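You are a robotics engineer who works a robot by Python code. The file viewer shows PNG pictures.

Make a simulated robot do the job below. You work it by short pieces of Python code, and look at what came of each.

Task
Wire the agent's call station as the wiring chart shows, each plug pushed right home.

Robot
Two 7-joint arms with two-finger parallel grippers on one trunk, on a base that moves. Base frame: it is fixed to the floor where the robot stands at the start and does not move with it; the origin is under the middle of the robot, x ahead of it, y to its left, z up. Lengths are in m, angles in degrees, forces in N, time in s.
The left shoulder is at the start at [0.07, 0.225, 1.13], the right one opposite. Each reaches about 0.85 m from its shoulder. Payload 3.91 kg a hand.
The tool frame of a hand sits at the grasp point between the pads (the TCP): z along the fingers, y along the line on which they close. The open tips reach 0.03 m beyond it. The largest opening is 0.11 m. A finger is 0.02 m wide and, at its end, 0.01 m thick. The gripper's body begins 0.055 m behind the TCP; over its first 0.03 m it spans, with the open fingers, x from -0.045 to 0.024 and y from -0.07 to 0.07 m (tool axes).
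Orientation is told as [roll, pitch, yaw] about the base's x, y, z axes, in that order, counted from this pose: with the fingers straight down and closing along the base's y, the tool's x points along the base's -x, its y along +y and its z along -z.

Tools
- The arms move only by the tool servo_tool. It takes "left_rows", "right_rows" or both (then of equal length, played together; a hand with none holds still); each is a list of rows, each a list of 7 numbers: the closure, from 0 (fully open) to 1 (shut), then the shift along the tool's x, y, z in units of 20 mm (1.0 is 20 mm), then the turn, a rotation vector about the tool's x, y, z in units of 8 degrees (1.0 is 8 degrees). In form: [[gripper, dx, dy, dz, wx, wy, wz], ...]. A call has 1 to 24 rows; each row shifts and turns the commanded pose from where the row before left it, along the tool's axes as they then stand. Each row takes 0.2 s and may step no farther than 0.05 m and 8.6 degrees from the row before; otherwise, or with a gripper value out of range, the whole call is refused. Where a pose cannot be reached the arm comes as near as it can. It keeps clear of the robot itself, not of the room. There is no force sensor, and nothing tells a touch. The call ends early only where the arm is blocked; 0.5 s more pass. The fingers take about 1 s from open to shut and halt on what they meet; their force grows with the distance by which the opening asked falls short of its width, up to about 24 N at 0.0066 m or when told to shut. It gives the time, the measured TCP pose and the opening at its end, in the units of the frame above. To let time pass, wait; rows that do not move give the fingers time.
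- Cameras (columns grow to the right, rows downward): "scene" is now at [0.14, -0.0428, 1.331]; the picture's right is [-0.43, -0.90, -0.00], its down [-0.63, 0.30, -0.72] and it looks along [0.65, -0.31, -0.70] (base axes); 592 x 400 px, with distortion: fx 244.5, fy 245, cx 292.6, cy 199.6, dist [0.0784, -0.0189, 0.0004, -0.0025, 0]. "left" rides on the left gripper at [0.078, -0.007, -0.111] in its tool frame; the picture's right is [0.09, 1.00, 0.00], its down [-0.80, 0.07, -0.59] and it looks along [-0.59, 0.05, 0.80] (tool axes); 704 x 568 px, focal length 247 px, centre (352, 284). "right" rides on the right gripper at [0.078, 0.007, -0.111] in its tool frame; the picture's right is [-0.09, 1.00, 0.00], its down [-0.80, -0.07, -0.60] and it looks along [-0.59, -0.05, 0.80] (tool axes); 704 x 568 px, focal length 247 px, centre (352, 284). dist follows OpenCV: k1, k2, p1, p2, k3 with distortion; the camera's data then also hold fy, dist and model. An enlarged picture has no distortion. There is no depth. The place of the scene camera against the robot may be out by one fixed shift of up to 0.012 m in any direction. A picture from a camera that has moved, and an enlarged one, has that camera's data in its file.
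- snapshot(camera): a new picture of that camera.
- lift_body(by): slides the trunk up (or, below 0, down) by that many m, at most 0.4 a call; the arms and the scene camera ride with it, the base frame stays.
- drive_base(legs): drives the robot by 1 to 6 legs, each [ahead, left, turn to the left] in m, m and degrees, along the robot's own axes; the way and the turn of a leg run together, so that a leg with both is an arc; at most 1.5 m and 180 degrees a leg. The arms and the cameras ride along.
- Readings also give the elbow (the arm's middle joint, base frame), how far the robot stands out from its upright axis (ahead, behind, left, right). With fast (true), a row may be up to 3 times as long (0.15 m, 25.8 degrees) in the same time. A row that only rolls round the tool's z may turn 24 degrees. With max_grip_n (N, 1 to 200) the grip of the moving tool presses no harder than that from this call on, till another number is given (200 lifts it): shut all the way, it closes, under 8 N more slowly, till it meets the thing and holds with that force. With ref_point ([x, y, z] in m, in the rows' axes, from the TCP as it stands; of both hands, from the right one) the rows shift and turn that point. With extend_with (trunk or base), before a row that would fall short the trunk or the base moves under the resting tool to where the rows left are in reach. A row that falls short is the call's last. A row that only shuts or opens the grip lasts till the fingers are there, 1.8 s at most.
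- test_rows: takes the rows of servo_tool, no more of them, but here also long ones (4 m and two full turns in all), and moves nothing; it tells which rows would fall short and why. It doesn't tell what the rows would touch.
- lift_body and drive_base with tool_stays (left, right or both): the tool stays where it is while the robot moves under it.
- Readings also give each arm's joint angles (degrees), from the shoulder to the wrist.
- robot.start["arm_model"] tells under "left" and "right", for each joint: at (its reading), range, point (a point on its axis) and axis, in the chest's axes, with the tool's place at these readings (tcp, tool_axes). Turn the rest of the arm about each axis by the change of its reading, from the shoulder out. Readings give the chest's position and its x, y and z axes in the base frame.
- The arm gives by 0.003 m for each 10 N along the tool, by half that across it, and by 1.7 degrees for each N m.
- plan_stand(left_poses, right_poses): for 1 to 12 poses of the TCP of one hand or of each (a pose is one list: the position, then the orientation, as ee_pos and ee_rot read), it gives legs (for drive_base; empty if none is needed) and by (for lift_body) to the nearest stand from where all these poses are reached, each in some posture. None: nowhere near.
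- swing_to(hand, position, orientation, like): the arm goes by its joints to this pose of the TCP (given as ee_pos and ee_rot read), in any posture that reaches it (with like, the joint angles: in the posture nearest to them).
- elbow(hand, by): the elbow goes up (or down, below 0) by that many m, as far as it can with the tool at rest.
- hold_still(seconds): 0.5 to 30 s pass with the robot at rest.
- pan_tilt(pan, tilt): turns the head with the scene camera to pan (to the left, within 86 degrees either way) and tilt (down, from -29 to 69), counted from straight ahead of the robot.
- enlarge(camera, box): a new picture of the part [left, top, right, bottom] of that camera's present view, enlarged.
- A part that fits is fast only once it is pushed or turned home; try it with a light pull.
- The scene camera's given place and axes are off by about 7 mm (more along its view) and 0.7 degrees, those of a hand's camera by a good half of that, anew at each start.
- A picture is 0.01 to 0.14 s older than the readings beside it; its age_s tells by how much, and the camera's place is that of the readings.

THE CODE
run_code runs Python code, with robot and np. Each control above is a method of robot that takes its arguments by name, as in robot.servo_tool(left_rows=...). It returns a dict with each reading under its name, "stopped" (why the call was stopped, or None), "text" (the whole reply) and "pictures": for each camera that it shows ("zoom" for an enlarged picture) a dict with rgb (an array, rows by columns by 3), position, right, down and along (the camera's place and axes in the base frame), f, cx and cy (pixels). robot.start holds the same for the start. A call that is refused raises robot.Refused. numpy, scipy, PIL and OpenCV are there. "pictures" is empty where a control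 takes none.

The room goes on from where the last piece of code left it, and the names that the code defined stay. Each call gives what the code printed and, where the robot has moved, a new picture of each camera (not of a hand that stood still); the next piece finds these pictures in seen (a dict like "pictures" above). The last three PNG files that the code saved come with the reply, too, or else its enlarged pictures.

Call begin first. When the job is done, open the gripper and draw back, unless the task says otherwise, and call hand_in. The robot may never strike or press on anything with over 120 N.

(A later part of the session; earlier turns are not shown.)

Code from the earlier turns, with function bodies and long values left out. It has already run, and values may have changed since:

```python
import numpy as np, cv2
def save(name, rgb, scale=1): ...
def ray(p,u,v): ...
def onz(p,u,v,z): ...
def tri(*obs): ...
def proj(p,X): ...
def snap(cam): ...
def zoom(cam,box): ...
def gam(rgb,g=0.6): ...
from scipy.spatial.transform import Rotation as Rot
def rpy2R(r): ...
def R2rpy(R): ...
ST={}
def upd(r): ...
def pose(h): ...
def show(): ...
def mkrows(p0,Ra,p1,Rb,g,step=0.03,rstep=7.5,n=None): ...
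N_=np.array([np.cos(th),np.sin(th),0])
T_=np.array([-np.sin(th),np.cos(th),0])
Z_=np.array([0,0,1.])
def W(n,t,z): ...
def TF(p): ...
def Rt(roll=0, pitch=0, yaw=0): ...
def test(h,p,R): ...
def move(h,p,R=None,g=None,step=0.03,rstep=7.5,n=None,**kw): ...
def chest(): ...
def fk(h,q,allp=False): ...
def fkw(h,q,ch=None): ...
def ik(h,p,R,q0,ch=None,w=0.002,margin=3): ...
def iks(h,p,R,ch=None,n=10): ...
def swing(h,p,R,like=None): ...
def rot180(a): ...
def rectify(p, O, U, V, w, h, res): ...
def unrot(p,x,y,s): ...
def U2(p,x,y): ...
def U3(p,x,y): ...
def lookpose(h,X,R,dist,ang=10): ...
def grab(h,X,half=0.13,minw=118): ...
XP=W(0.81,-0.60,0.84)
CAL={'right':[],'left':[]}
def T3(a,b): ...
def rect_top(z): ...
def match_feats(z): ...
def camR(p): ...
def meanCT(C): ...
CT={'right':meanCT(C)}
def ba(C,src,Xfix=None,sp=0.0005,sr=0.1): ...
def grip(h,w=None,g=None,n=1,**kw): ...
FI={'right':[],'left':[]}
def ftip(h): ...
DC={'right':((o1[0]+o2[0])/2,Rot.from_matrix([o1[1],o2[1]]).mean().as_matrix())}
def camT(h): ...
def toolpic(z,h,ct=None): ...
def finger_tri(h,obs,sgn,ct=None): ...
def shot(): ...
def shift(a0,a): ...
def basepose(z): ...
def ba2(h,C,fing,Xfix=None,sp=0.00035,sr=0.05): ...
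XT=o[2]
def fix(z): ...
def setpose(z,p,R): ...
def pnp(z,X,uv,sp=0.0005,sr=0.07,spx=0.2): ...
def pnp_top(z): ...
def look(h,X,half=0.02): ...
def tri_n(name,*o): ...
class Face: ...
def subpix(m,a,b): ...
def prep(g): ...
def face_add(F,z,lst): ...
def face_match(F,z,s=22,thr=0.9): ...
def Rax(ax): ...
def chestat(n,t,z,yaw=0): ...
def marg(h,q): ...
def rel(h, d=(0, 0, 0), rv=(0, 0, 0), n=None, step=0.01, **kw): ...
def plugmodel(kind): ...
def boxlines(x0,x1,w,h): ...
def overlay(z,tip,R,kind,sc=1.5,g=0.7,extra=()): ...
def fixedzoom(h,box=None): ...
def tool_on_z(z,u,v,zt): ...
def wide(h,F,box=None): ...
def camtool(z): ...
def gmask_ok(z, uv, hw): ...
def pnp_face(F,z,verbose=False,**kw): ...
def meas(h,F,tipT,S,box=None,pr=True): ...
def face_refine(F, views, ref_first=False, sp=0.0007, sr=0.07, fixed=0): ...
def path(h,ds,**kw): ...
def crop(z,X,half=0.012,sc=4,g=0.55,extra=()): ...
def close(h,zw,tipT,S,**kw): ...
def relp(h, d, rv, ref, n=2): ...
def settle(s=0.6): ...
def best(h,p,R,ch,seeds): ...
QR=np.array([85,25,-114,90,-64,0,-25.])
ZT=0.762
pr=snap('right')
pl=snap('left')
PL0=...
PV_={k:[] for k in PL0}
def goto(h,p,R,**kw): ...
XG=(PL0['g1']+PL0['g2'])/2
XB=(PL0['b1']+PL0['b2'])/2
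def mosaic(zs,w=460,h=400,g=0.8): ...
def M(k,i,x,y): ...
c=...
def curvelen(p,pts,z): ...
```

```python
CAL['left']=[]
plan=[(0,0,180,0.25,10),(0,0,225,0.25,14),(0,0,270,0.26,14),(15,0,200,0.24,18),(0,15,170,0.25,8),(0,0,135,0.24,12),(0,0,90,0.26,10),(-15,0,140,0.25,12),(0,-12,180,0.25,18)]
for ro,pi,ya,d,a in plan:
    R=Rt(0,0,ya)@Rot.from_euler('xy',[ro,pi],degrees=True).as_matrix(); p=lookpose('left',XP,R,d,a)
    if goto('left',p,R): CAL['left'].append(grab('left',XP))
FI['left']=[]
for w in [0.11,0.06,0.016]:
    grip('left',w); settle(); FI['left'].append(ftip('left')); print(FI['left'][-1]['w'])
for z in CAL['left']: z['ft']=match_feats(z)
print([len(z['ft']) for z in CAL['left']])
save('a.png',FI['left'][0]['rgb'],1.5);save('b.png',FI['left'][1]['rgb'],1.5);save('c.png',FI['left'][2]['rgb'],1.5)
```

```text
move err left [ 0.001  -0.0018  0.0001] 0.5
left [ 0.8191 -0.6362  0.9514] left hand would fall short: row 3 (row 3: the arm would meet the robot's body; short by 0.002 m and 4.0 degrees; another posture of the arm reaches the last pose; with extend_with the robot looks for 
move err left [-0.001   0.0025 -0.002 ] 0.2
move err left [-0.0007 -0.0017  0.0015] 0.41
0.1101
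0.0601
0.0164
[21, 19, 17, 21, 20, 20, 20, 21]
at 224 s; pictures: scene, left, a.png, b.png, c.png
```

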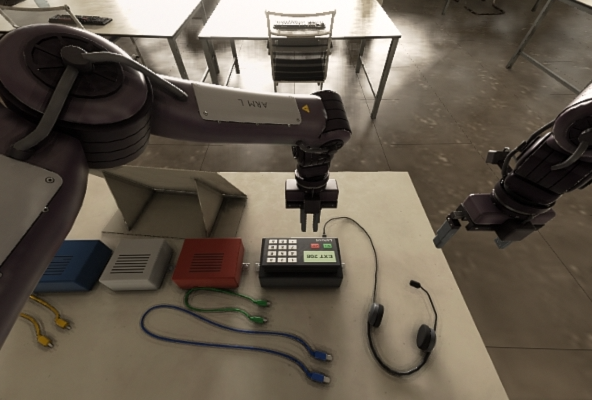

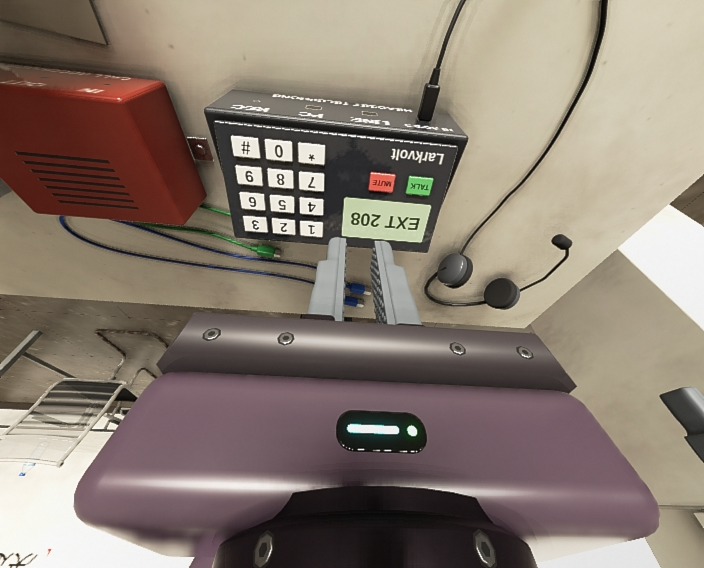

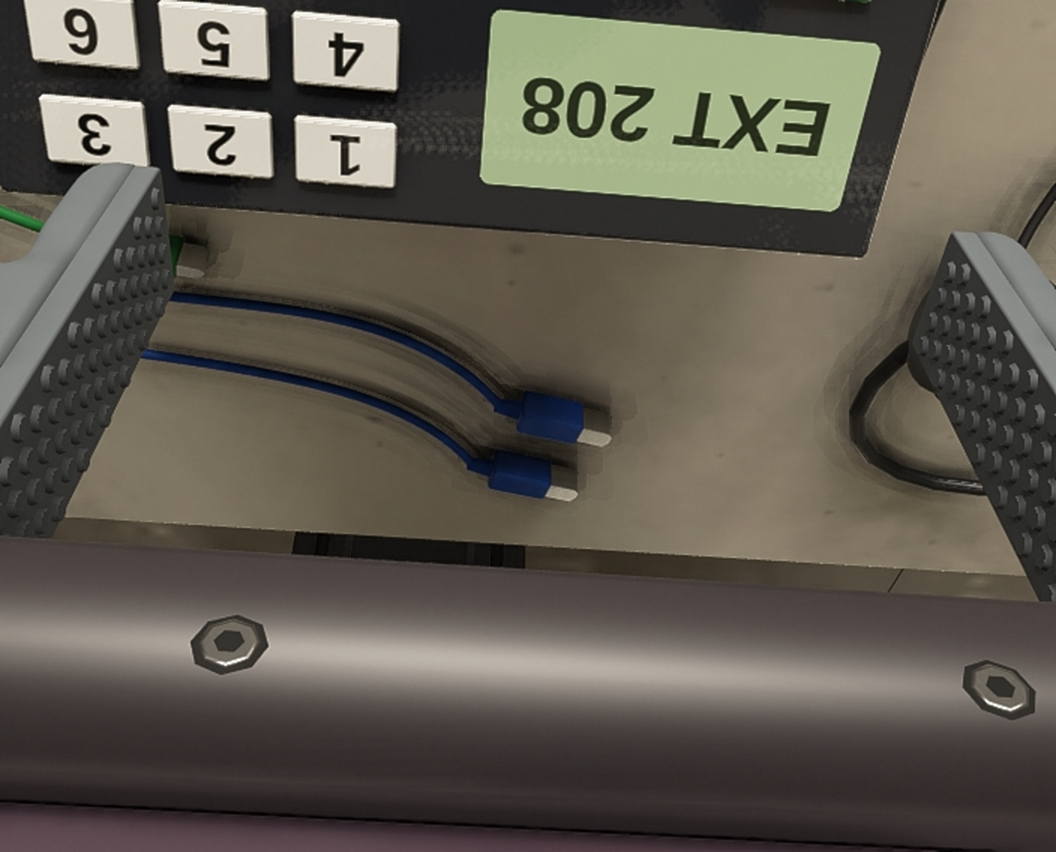

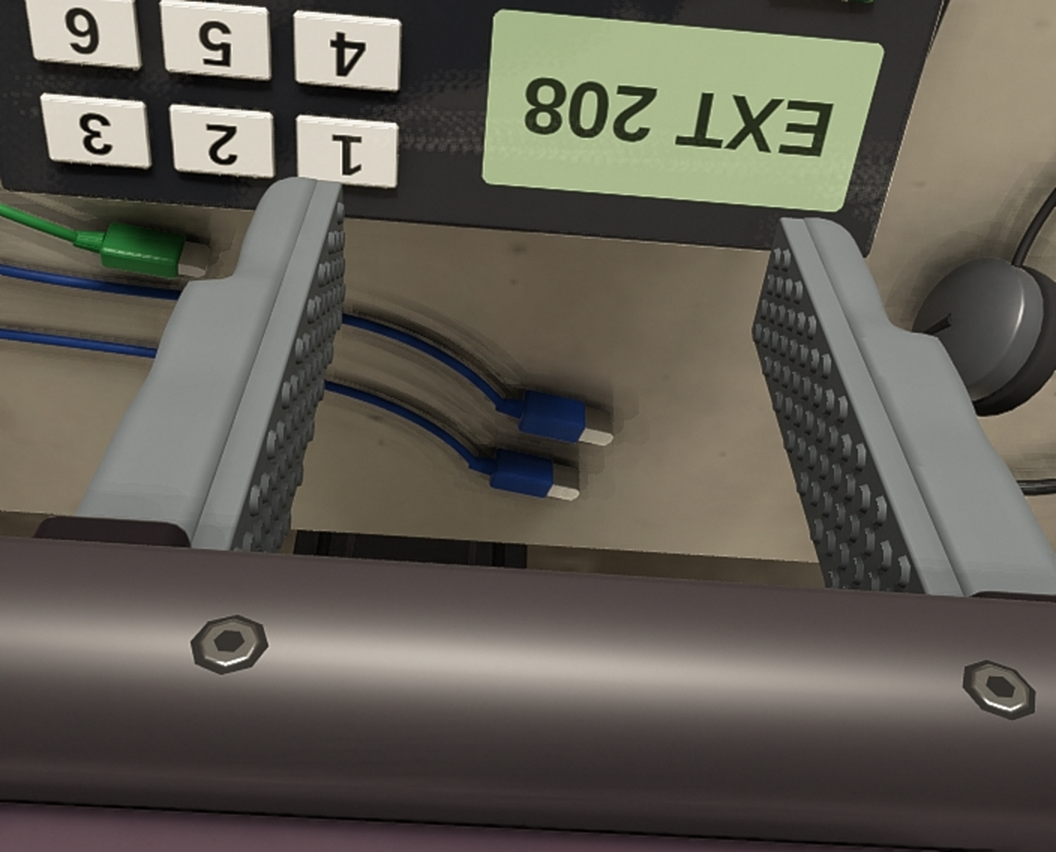

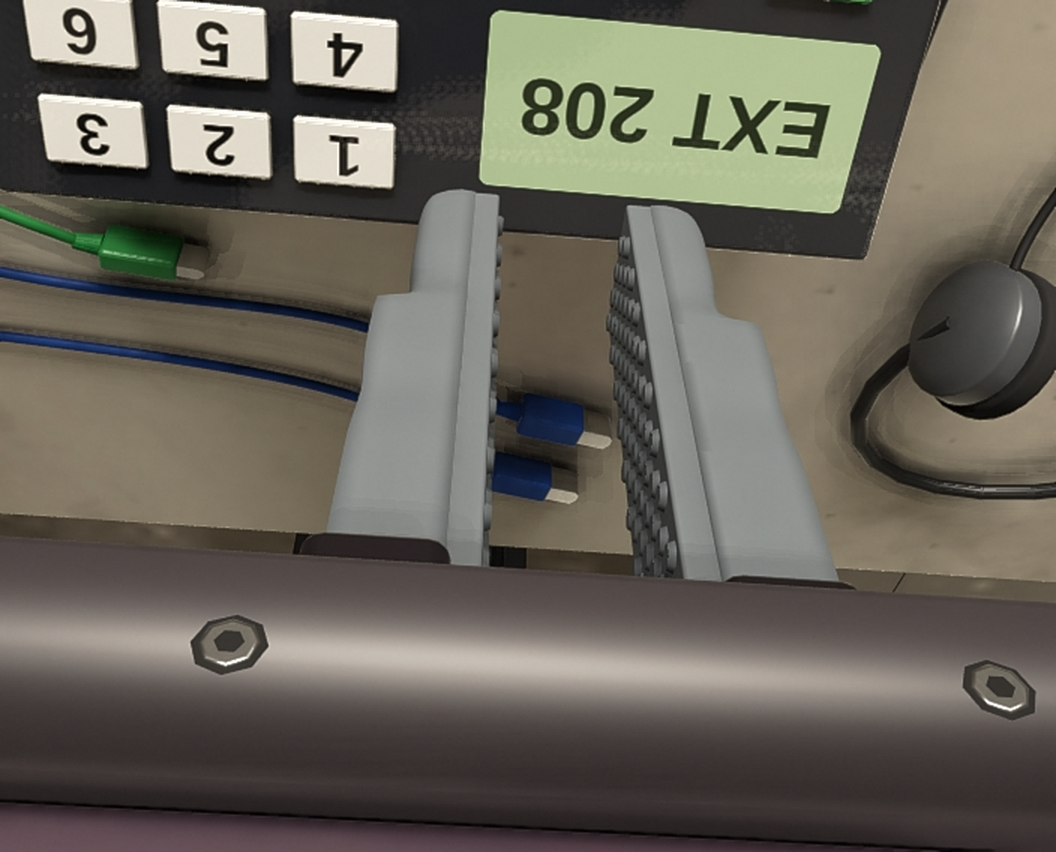

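```python
CT['left']=meanCT(CAL['left'])
o=ba2('left',CAL['left'],[[(160,168),(341,182),(498,196)],[(953,233),(781,218),(627,206)]])
print(TF(o[2]-XT).mean(0)*1e3)
o=ba2('left',CAL['left'],[[(160,168),(341,182),(498,196)],[(953,233),(781,218),(627,206)]],Xfix=XT,sp=0.0006)
DC['left']=o[:2]; print(camT('left')[0]); print(TF(o[3][:,:3])*1e3)
show()
A=W(0.947,-0.389,1.02);B=W(0.9865,0.036,1.02)
U=(B-A)/np.linalg.norm(B-A); Nc=np.cross(U,Z_); lean=np.radians(28); V=Nc*np.sin(lean)-Z_*np.cos(lean)
for h,ct in [('left',-0.28),('left',-0.36),('right',-0.1)]:
  for sx in [1,-1]:
    R=np.array([sx*U,np.cross(V,sx*U),V]).T
    for dn in [0,0.1]:
        b=best(h,(A+B)/2+V*0.02+N_*dn,R,chestat(0.40,ct,1.25),[QR,QR+[0,0,0,0,0,0,90],QR+[0,0,0,0,0,0,-90]]); print(h,ct,sx,dn,round(b[0]),b[1].round(0))
```

```text
dt mm [-4.6406 -0.8489 -0.8691] dR deg [-0.1484 -0.1628  0.0609] pos rms [0.2336 0.3553 0.3957] rot [0.0237 0.0186 0.0388] finger [-0.724   0.7675 -0.0796]
[-0.001   0.0675 -0.937 ]
dt mm [-4.8024 -0.4871 -1.6087] dR deg [-0.1609 -0.0387 -0.1599] pos rms [0.2784 0.4351 0.417 ] rot [0.0176 0.0178 0.0387] finger [-0.4196  1.0146 -1.7512]
[ 0.0797 -0.0109 -0.1125]
[[-0.0705 -0.035   0.2955]
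 [ 0.4121 -1.0523 -0.6468]
 [-0.1176  0.2866 -0.277 ]
 [-0.2588 -0.5655  0.4355]
 [ 0.2678  0.0501  0.2211]
 [ 0.089  -0.0374  0.1421]
 [-0.5309 -0.4021  0.5986]
 [ 0.0862  0.3112  0.6715]]
time_s 224.0
left_ee_pos [0.7085, -0.7515, 0.9656]
left_ee_rot [0.1, -11.9, 169.5]
left_gripper_width 0.0164
left_joint angles [104.9, -5.3, -120.9, 68.5, -67.9, 36.6, -16.0]
left_elbow [0.6255, -0.5126, 1.3233]
right_ee_pos [0.5746, -1.0473, 1.0201]
right_ee_rot [0.0, -0.1, 169.6]
right_gripper_width 0.1099
right_joint angles [125.9, 71.9, -126.3, 113.6, -84.0, 8.7, -51.7]
right_elbow [0.3014, -1.1475, 1.3092]
robot x, y, heading [0.2326, -0.617, -10.8]
stands out [0.615, 0.265, 0.283, 0.582]
chest position [0.2422, -0.6231, 1.2569]
trunk travel left (down, up) [-0.751, 0.189]
left -0.28 1 0 21 [ 103.   31. -109.   98.  -63.  -15.   60.]
left -0.28 1 0.1 22 [  95.   21. -102.   69.  -62.  -11.   42.]
left -0.28 -1 0 23 [ 105.   30. -112.   98.  -61.  -14. -119.]
left -0.28 -1 0.1 27 [ 101.   20. -111.   70.  -57.   -5. -133.]
left -0.36 1 0 21 [ 100.   45. -105.  101.  -63.  -16.   49.]
left -0.36 1 0.1 23 [  94.   33. -100.   73.  -61.  -10.   34.]
left -0.36 -1 0 23 [ 103.   44. -109.  102.  -61.  -15. -130.]
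left -0.36 -1 0.1 29 [ 101.   31. -112.   75.  -55.   -4. -140.]
right -0.1 1 0 20 [ 108.   21. -116.   94.  -64.  -12. -102.]
right -0.1 1 0.1 22 [ 100.   12. -111.   65.  -62.   -7. -120.]
right -0.1 -1 0 19 [ 107.   21. -115.   94.  -65.  -13.   78.]
right -0.1 -1 0.1 19 [  97.   13. -106.   64.  -65.  -11.   57.]
at 224 s; pictures: none, as the robot has not moved
```

```python
o=ba2('left',CAL['left'],[[(160,168),(341,182),(498,196)],[(953,233),(781,218),(627,206)]]); DC['left']=o[:2]
grip('left',0.06)
move('left',W(0.74,-0.42,1.05),Rt(0,0,180))
move('right',W(0.74,-0.86,1.0),Rt(0,0,180))
upd(robot.drive_base(legs=[[0.0,0.28,0],[0.06,0,0]])); show()
Mid=(A+B)/2
def Rchart(U,lean):
    Nc=np.cross(U,Z_); V=Nc*np.sin(np.radians(lean))-Z_*np.cos(np.radians(lean)); return np.array([U,np.cross(V,U),V]).T
RC=Rchart(U,28); V=RC[:,2]
goto('left',W(0.84,-0.17,1.12),Rt(0,0,230))
goto('left',Mid-V*0.09,RC)
CV=[fixedzoom('left',[0,0,704,568])]; CVz=[look('left',Mid,0.06)]
save('a.png',CVz[0]['rgb'])
```

```text
dt mm [-4.6406 -0.8489 -0.8691] dR deg [-0.1484 -0.1628  0.0609] pos rms [0.2336 0.3553 0.3957] rot [0.0237 0.0186 0.0388] finger [-0.724   0.7675 -0.0796]
move err right [ 0.0017 -0.0012  0.0015] 0.22
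time_s 232.5
left_ee_pos [0.7623, -0.2806, 1.0506]
left_ee_rot [-0.1, 0.0, 169.5]
left_gripper_width 0.0595
left_joint angles [125.6, 39.9, -117.9, 124.5, -71.8, 19.7, -8.5]
left_elbow [0.6911, -0.0057, 1.3915]
right_ee_pos [0.683, -0.7149, 1.0031]
right_ee_rot [0.0, -0.1, 169.7]
right_gripper_width 0.1099
right_joint angles [121.9, 66.4, -124.7, 122.0, -79.1, 7.6, -38.0]
right_elbow [0.4434, -0.8716, 1.3167]
robot x, y, heading [0.3486, -0.3524, -10.9]
stands out [0.499, 0.265, 0.478, 0.57]
chest position [0.3549, -0.3537, 1.2573]
trunk travel left (down, up) [-0.751, 0.189]
move err left [ 0.002  -0.0022 -0.0011] 0.43
at 237 s; pictures: scene, right, left, a.png
```

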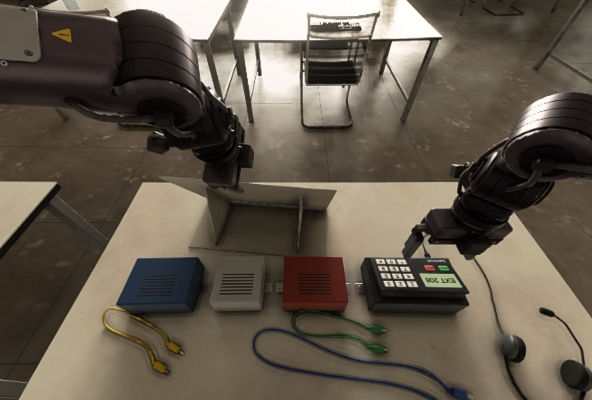

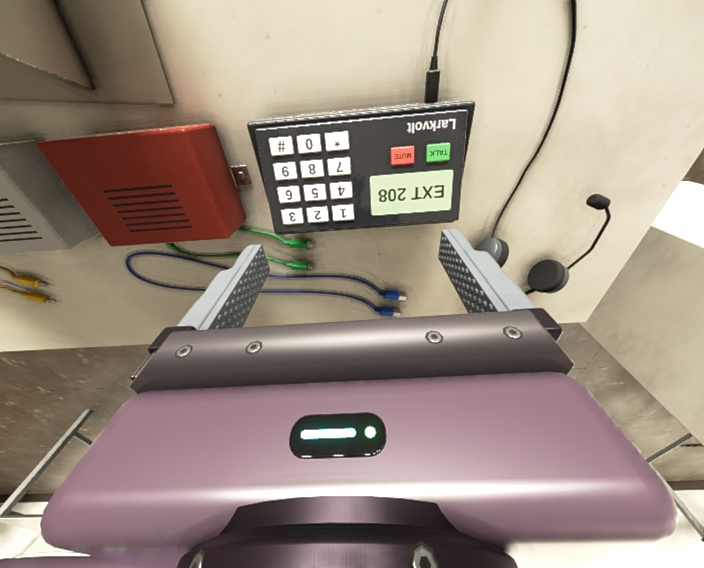

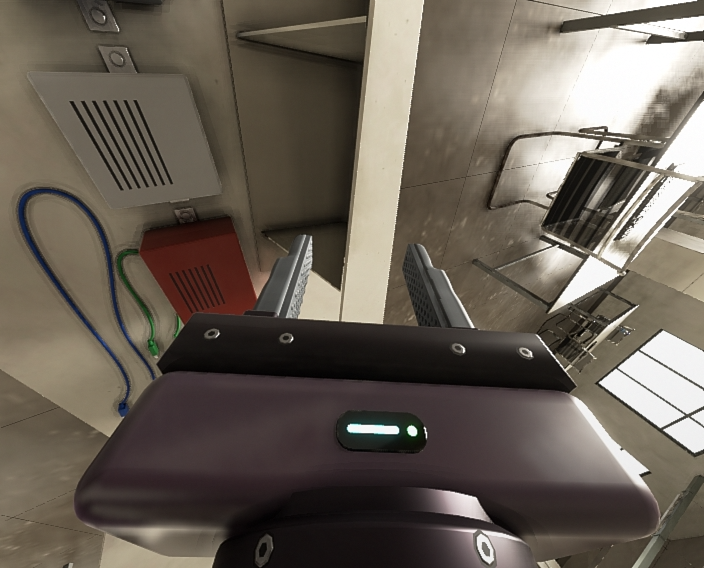

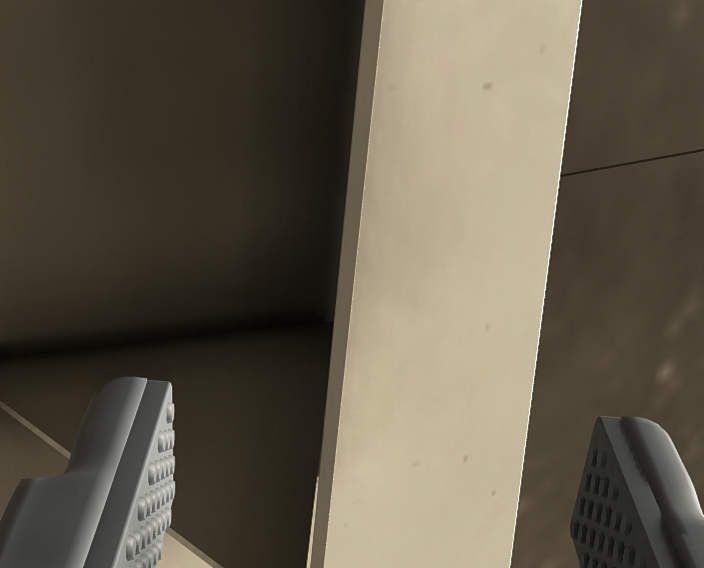

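```python
for dy in [0.04,-0.04]:
    goto('left',Mid-V*0.09+RC[:,1]*dy,RC); CV.append(fixedzoom('left',[0,0,704,568])); CVz.append(look('left',Mid,0.06))
save('a.png',np.hstack([gam(z['rgb'],0.8) for z in CVz[1:]])); save('b.png',np.hstack([gam(z['rgb'],0.8) for z in CV[1:]]))
```

```text
move err left [-0.001   0.0013 -0.0016] 0.37
at 240 s; pictures: scene, left, a.png, b.png
```

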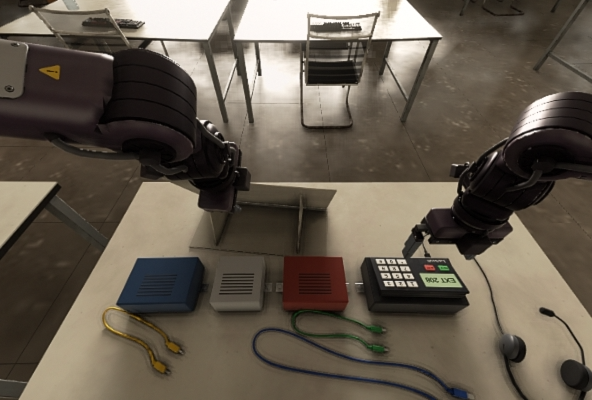

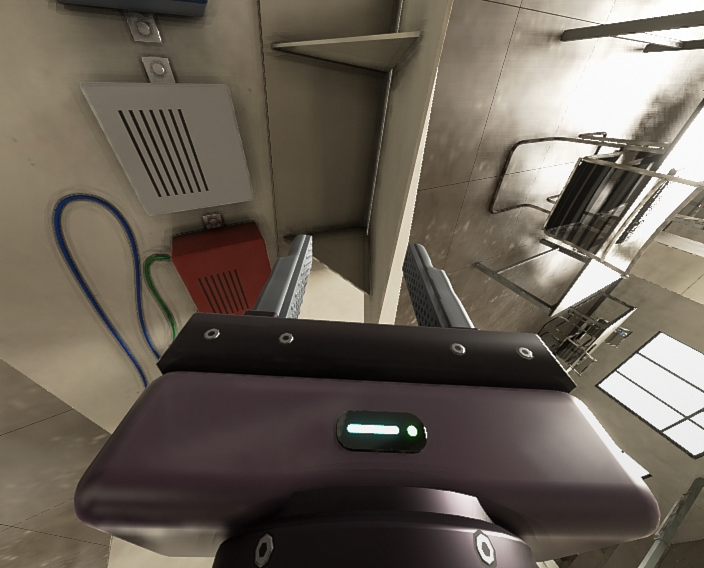

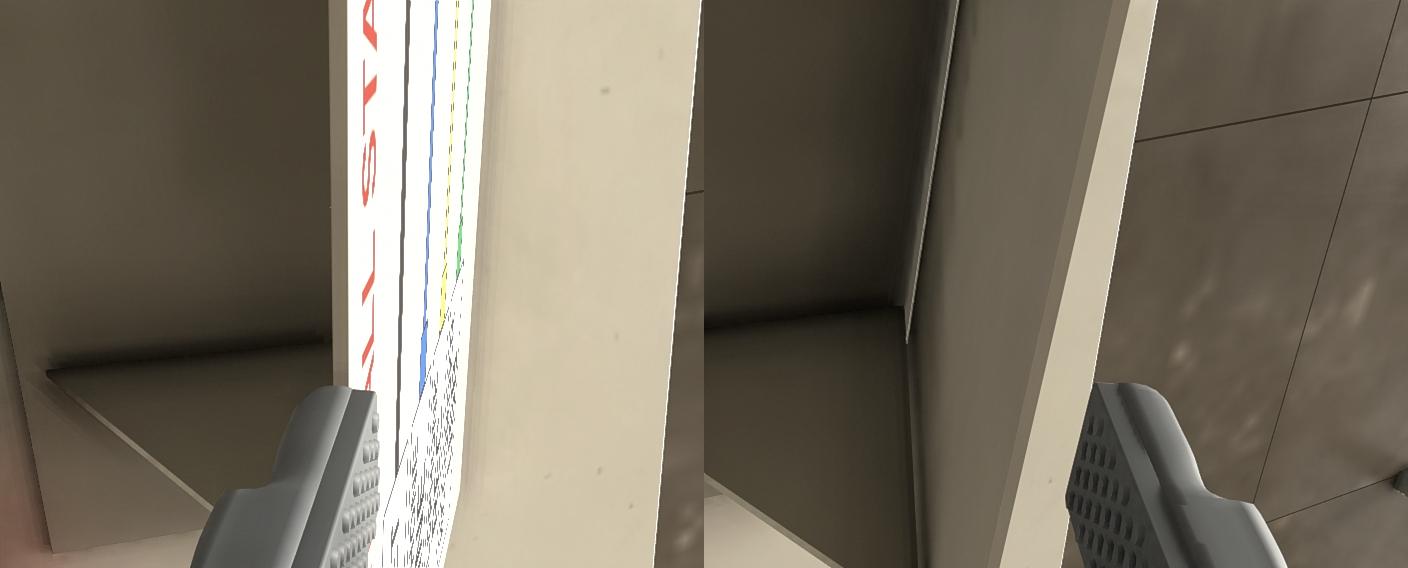

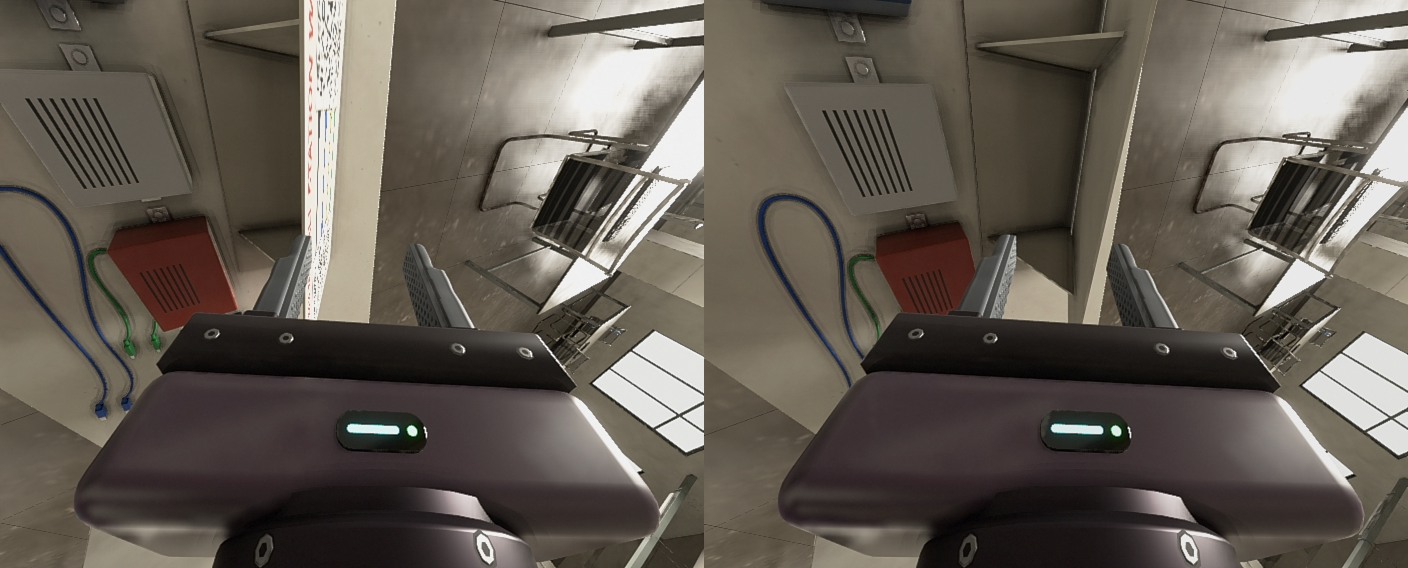

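```python
def plane(z,a,b):
    o,d1=ray(z,*a); _,d2=ray(z,*b); n=np.cross(d1,d2); n/=np.linalg.norm(n); return n,n@o
def line_at(pls,t):
    Am=np.array([p[0] for p in pls]); b=np.array([p[1] for p in pls]); M_=np.array([N_,Z_]).T
    x,res,_,_=np.linalg.lstsq(Am@M_,b-Am@T_*t,rcond=None); return W(x[0],t,x[1]),res
fr=[plane(CVz[1],(347,0),(350,380)),plane(CVz[0],(383,0),(324,568)),plane(CVz[2],(1131-704,0),(999-704,568))]
bk=[plane(CVz[1],(329,0),(334,380)),plane(CVz[0],(364,0),(306,568)),plane(CVz[2],(1112-704,0),(986-704,568))]
for t in [-0.12,-0.176,-0.23]: print(TF(line_at(fr,t)[0]),TF(line_at(bk,t)[0]),line_at(fr,t)[1])
b1=onz(CVz[1],490,0,0.764); b2=onz(CVz[1],459,490,0.764); print(TF(b1),TF(b2))
print('table far edge',TF(onz(CVz[1],701,0,ZT)),TF(onz(CVz[1],653,568,ZT)),TF(onz(CVz[0],581,0,ZT)))
print('plate corner',TF(onz(CVz[1],51,553,0.765)),'rib tip',TF(onz(CVz[1],47,373,0.765)))
tri_n('left rib tip',(CV[1],206,36),(CV[2],978-704,46),(CV[0],238,36))
tri_n('spot',(CVz[1],605,91),(CVz[0],487,86))
f=line_at(fr,-0.176)[0]; Uc=(b1-b2)/np.linalg.norm(b1-b2); Nc=np.cross(Uc,Z_); print(np.degrees(np.arctan2(TF(Uc)[0],TF(Uc)[1])),'lean',np.degrees(np.arctan2((b1-f)@Nc,f[2]-b1[2])))
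```

```text
[ 0.9657 -0.12    1.0243] [ 0.9634 -0.12    1.0225] [0.]
[ 0.9599 -0.176   1.0237] [ 0.957  -0.176   1.0225] [0.]
[ 0.9542 -0.23    1.0232] [ 0.9508 -0.23    1.0226] [0.]
[ 1.1094 -0.1822  0.764 ] [ 1.0845 -0.4037  0.764 ]
table far edge [ 1.2108 -0.1906  0.762 ] [ 1.2086 -0.4979  0.762 ] [ 1.2108 -0.1921  0.762 ]
plate corner [ 0.8928 -0.3786  0.765 ] rib tip [ 0.9128 -0.2975  0.765 ]
left rib tip [ 0.9428 -0.0486  0.7639] [0.0006, 0.001, 0.0005]
spot [ 1.163  -0.2216  0.764 ] [0.0001, 0.0001]
6.426337719255052 lean 29.89059565162005
at 240 s; pictures: none, as the robot has not moved
```

```python
Mid=W(0.9585,-0.1765,1.0231); RC=Rchart(Uc,30); V=RC[:,2]
grip('left',0.04)
goto('left',Mid-V*0.06,RC); goto('left',Mid+V*0.018,RC,step=0.015)
z=look('left',Mid+V*0.03,0.03)
def foot(): return look('right',W(0.91,-0.37,0.765),0.04)
f0=foot()
grip('left',0.012); print(grip('left',g=1.0)); settle(); print(TF(pose('left')[0]),ST['left_ee_rot'])
f1=foot()
rel('left',N_*0.002+Z_*0.003,step=0.001); settle(); print(TF(pose('left')[0]),ST['left_ee_rot'],ST['left_gripper_width'])
f2=foot()
save('a.png',np.hstack([cv2.resize(gam(x['rgb']),(470,379)) for x in (f0,f1,f2)])); save('b.png',z['rgb'])
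```

```text
move err left [ 0.001  -0.0005  0.0019] 0.16
0.0029
[ 0.9657 -0.1771  1.0106] [29.9, 0.1, -106.9]
[ 0.9693 -0.1785  1.0123] [29.5, 0.2, -107.0] 0.0029
at 250 s; pictures: scene, left, a.png, b.png
```

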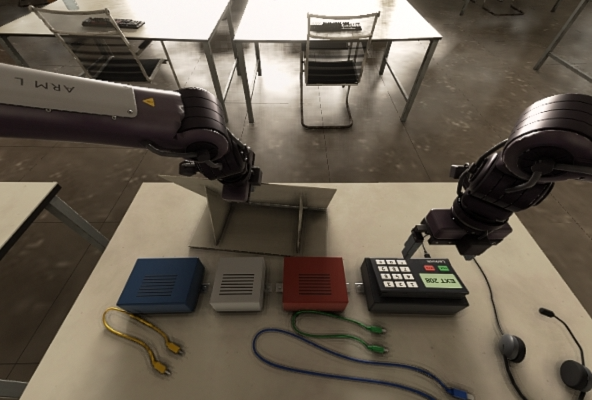

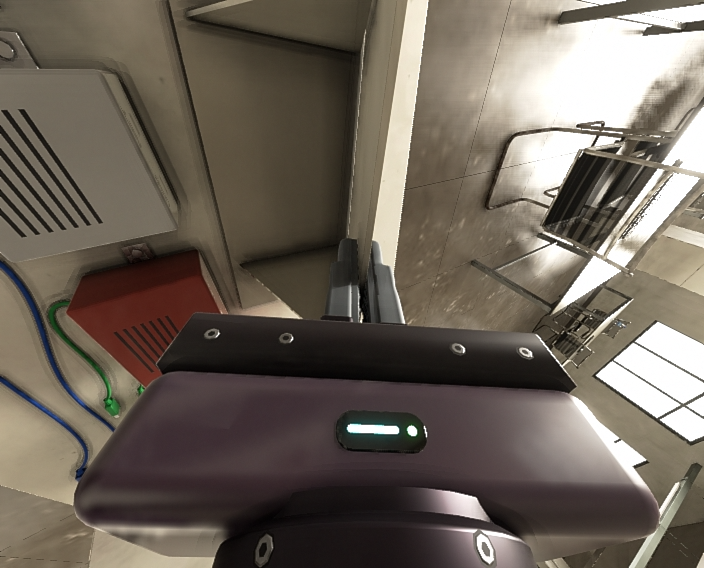

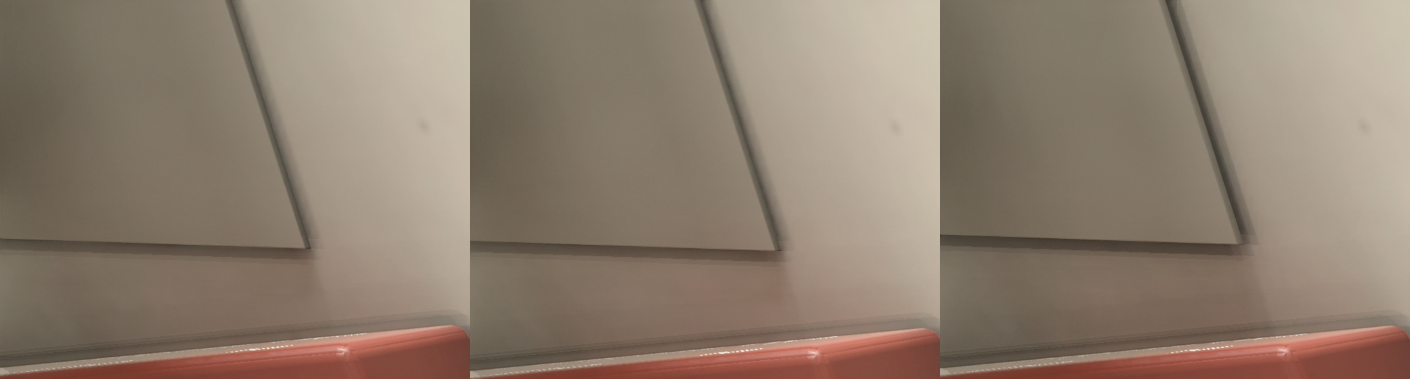

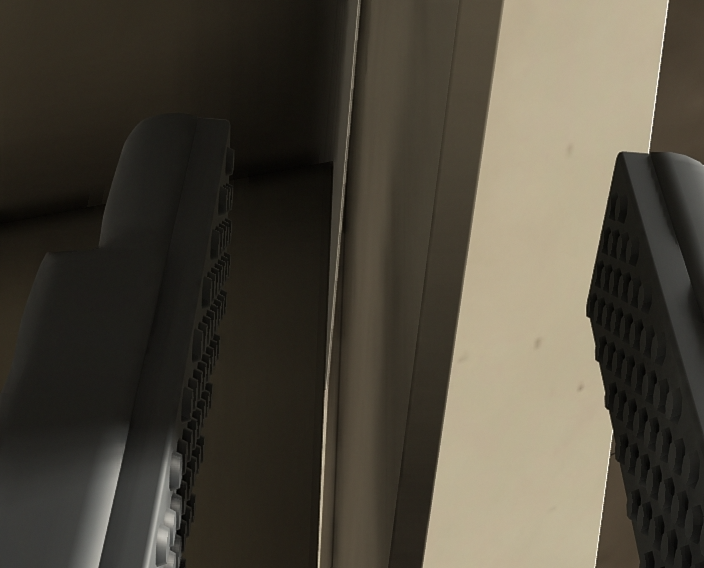

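```python
CH0=dict(Mid=Mid.copy(),U=Uc.copy(),pl=snap('left'),scene=snap('scene'))
rel('left',Z_*0.005,step=0.002); settle()
f3=foot()
rel('left',N_*0.090,rv=(0,0,6.4),n=14); settle()
print(TF(pose('left')[0]),ST['left_ee_rot'],ST['left_gripper_width'])
f4=look('right',W(1.08,-0.39,0.80),0.12)
save('a.png',np.hstack([gam(x['rgb']) for x in (f3,f4)]))
```

```text
[ 1.0595 -0.1762  1.0193] [30.1, 0.2, -100.7] 0.0029
at 256 s; pictures: scene, left, a.png
```

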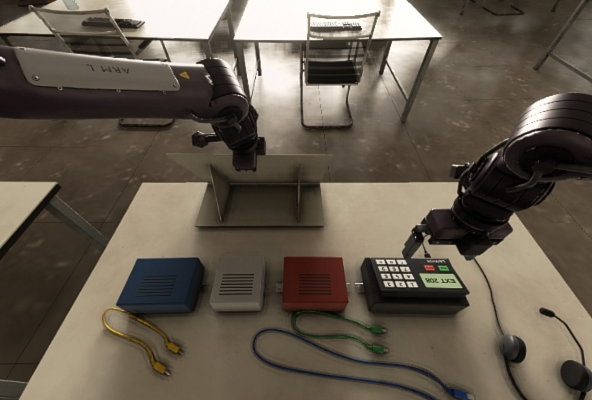

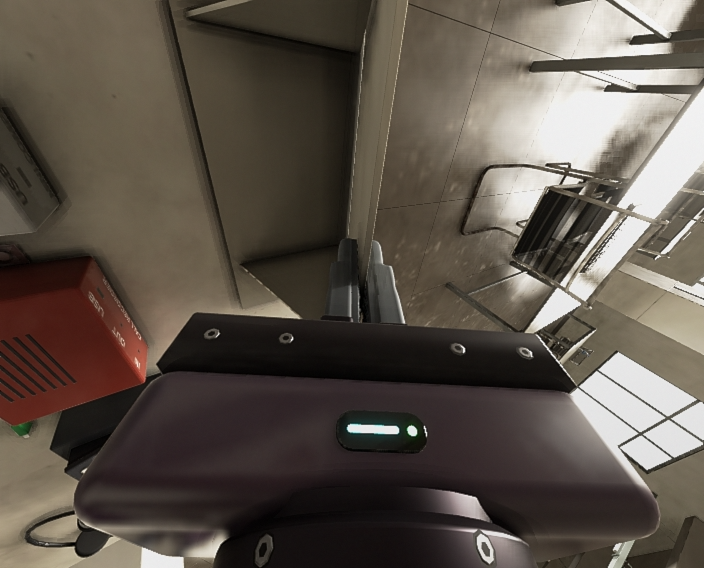

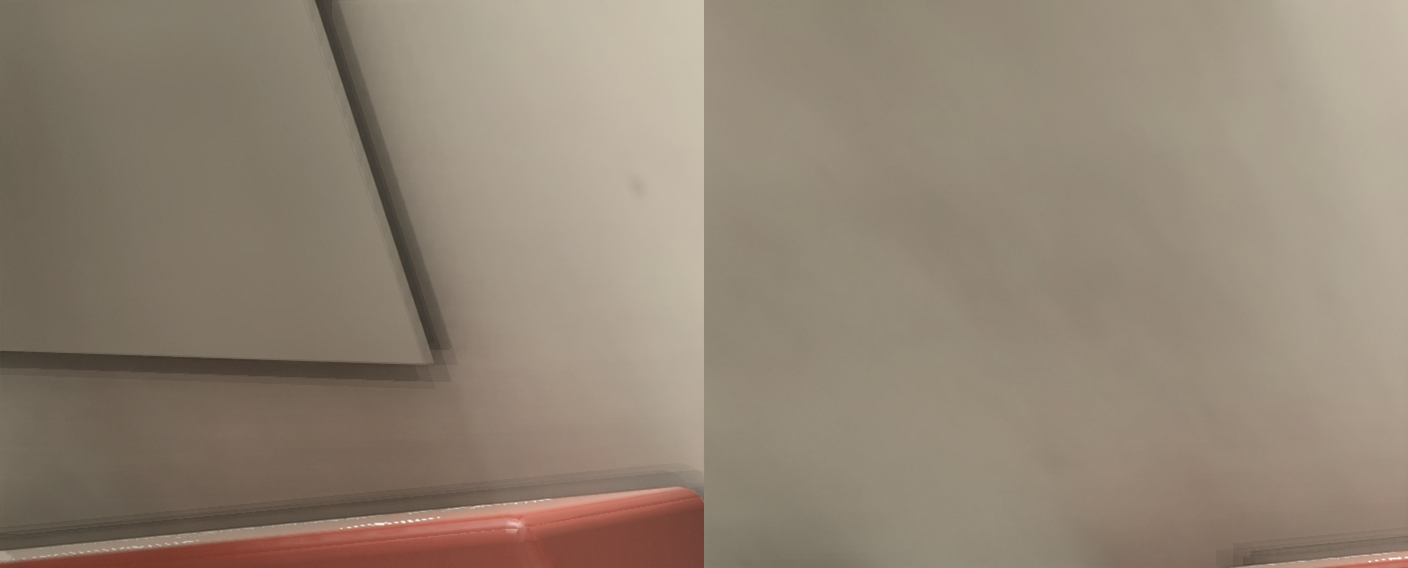

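```python
rel('left',-Z_*0.0085-N_*0.002,step=0.002); settle(); print(TF(pose('left')[0]),ST['left_ee_rot'])
CH1=pose('left')
grip('left',0.012); grip('left',0.04); settle()
p,R=pose('left'); move('left',p-R[:,2]*0.09,R,step=0.015)
grip('left',0.11)
goto('left',W(0.88,-0.12,1.10),Rt(0,0,230)); goto('left',W(0.86,-0.10,1.0),Rt(0,0,180)); show()
```

```text
[ 1.0575 -0.1768  1.0102] [30.1, 0.1, -100.7]
move err left [-0.0014 -0.0027 -0.0007] 0.41
move err left [ 0.0002  0.0028 -0.0017] 0.37
time_s 267.4
left_ee_pos [0.8276, -0.2541, 0.9988]
left_ee_rot [-0.2, -0.3, 169.7]
left_gripper_width 0.11
left_joint angles [120.8, 38.9, -127.4, 111.8, -65.9, 15.7, -21.1]
left_elbow [0.705, -0.0124, 1.3717]
right_ee_pos [0.6828, -0.7159, 1.001]
right_ee_rot [0.0, -0.1, 169.7]
right_gripper_width 0.1099
right_joint angles [121.8, 66.3, -124.7, 121.9, -79.1, 7.6, -38.0]
right_elbow [0.4471, -0.8723, 1.319]
robot x, y, heading [0.3484, -0.3523, -10.9]
stands out [0.555, 0.265, 0.477, 0.57]
chest position [0.3537, -0.3537, 1.2562]
trunk travel left (down, up) [-0.751, 0.189]
at 267 s; pictures: scene, left
```

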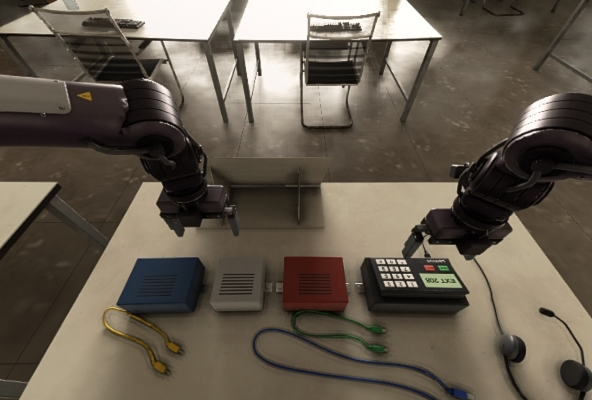

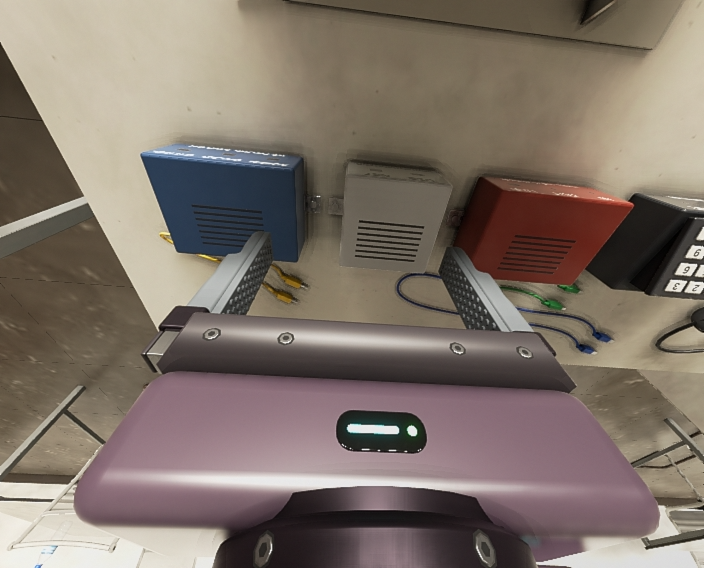

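```python
FVs={'sw':[],'pc':[],'rec':[]}
def faceview(h,key,tc,dt,z,yaw=180,n=0.905,half=0.085):
    if goto(h,W(n,tc+dt,z),Rt(0,0,yaw)):
        v=look(h,W(0.872,tc,0.797),half); v['free']=True; FVs[key].append(v)
goto('left',W(0.89,0.0,0.93),Rt(0,0,180))
for dt,z,yaw in [(0.06,0.89,190),(0.0,0.875,180),(-0.06,0.89,170)]: faceview('left','sw',0.055,dt,z,yaw)
for dt,z,yaw in [(0.06,0.89,190),(0.0,0.875,180),(-0.06,0.89,170)]: faceview('left','pc',-0.148,dt,z,yaw,half=0.065)
goto('left',W(0.85,0.0,0.98),Rt(0,0,180))
goto('right',W(0.89,-0.45,0.93),Rt(0,0,180))
for dt,z,yaw in [(-0.06,0.89,170),(0.0,0.875,180),(0.06,0.89,190)]: faceview('right','rec',-0.341,dt,z,yaw)
for k,f in zip(FVs,'abc'): save(f+'.png',np.vstack([gam(z['rgb'],0.8)[110:440] for z in FVs[k]]))
```

```text
move err left [-0.0015  0.0016 -0.0009] 0.3
move err left [-0.0009  0.0012 -0.0014] 0.28
move err right [-0.0013  0.     -0.0018] 0.32
move err right [-0.0008 -0.0025 -0.0001] 0.42
at 293 s; pictures: scene, right, left, a.png, b.png, c.png
```

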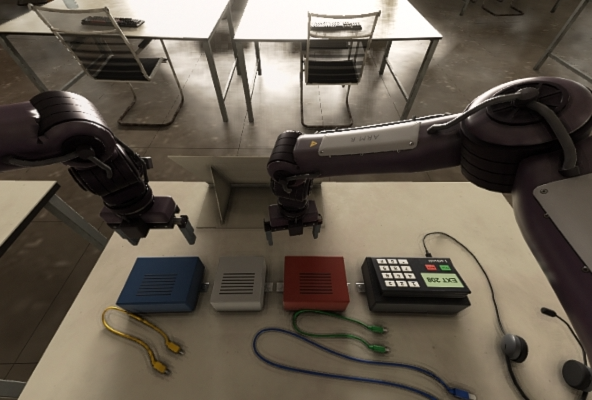

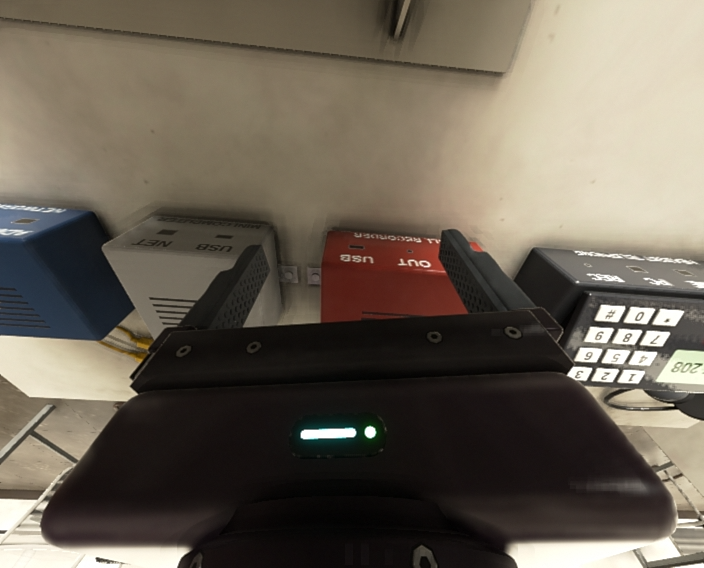

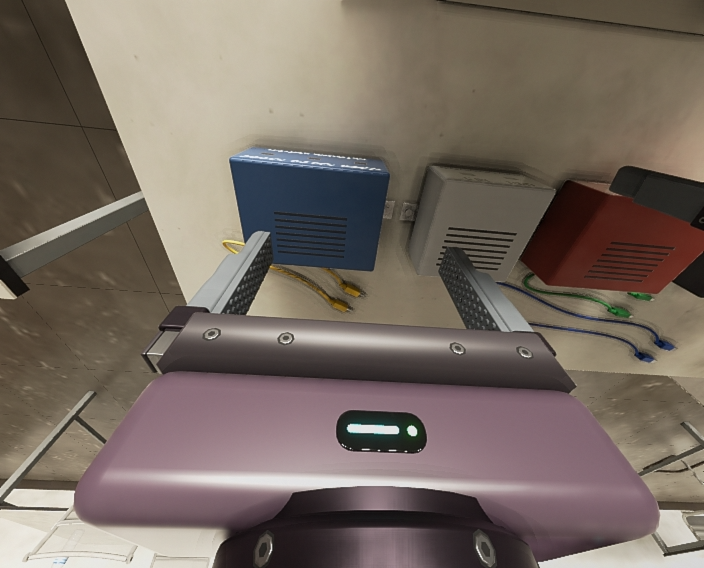

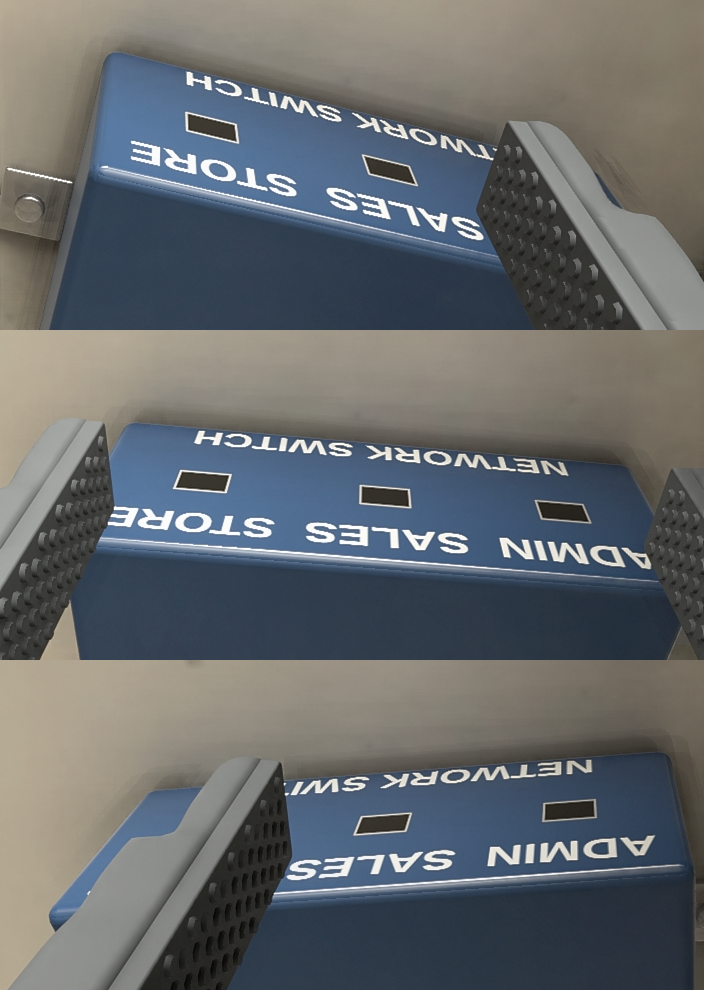

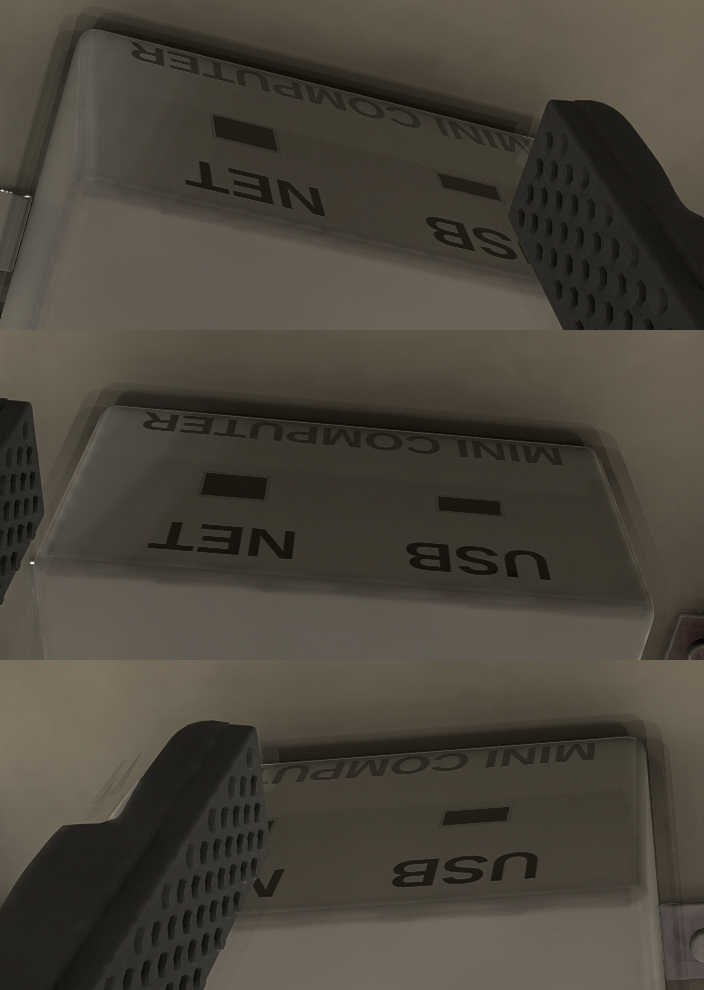

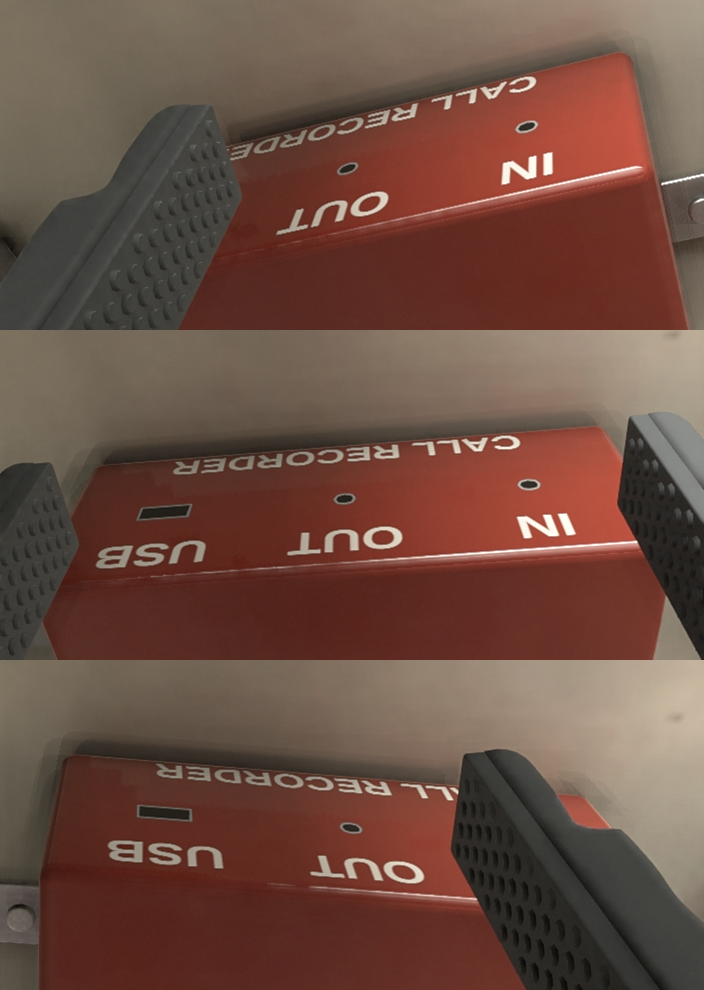

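```python
def Q(k,i,x,y): return (FVs[k][i],x,y-330*i+110)
tri_n('SALES',Q('sw',0,389,170),Q('sw',1,385,496.5),Q('sw',2,383,824))
tri_n('STORE',Q('sw',0,212,127),Q('sw',1,202,481.5))
tri_n('ADMIN',Q('sw',1,563,512),Q('sw',2,569,811))
tri_n('CUSB',Q('pc',0,470,187),Q('pc',1,469,506),Q('pc',2,475,816))
tri_n('NET',Q('pc',0,245,133),Q('pc',1,234,486.5))
tri_n('IN',Q('rec',0,527,127),Q('rec',1,529.5,484.5))
tri_n('OUT',Q('rec',0,347,168.5),Q('rec',1,344.5,498.5),Q('rec',2,351,828))
tri_n('RUSB',Q('rec',1,163.5,512),Q('rec',2,164.5,814))
FS=Face(-0.035,0.145,0.872,z1=0.84); FC=Face(-0.238,-0.058,0.872,z1=0.84); FR=Face(-0.431,-0.251,0.872,z1=0.84)
save('a.png',np.vstack([gam(F.rect(FVs[k][1],True),0.7) for F,k in [(FS,'sw'),(FC,'pc'),(FR,'rec')]]))
```

```text
SALES [0.8749 0.051  0.7955] [0.0005, 0.0005, 0.0001]
STORE [0.876  0.1011 0.7971] [0.0004, 0.0004]
ADMIN [0.8742 0.001  0.7948] [0.0002, 0.0002]
CUSB [ 0.8739 -0.1687  0.7955] [0.0002, 0.0005, 0.0003]
NET [ 0.8749 -0.1184  0.7972] [0.0001, 0.0001]
IN [ 0.872  -0.3897  0.7955] [0.0002, 0.0002]
OUT [ 0.8735 -0.3398  0.7978] [0.0004, 0.0006, 0.0003]
RUSB [ 0.8756 -0.2903  0.8013] [0.0002, 0.0002]
at 293 s; pictures: a.png
```

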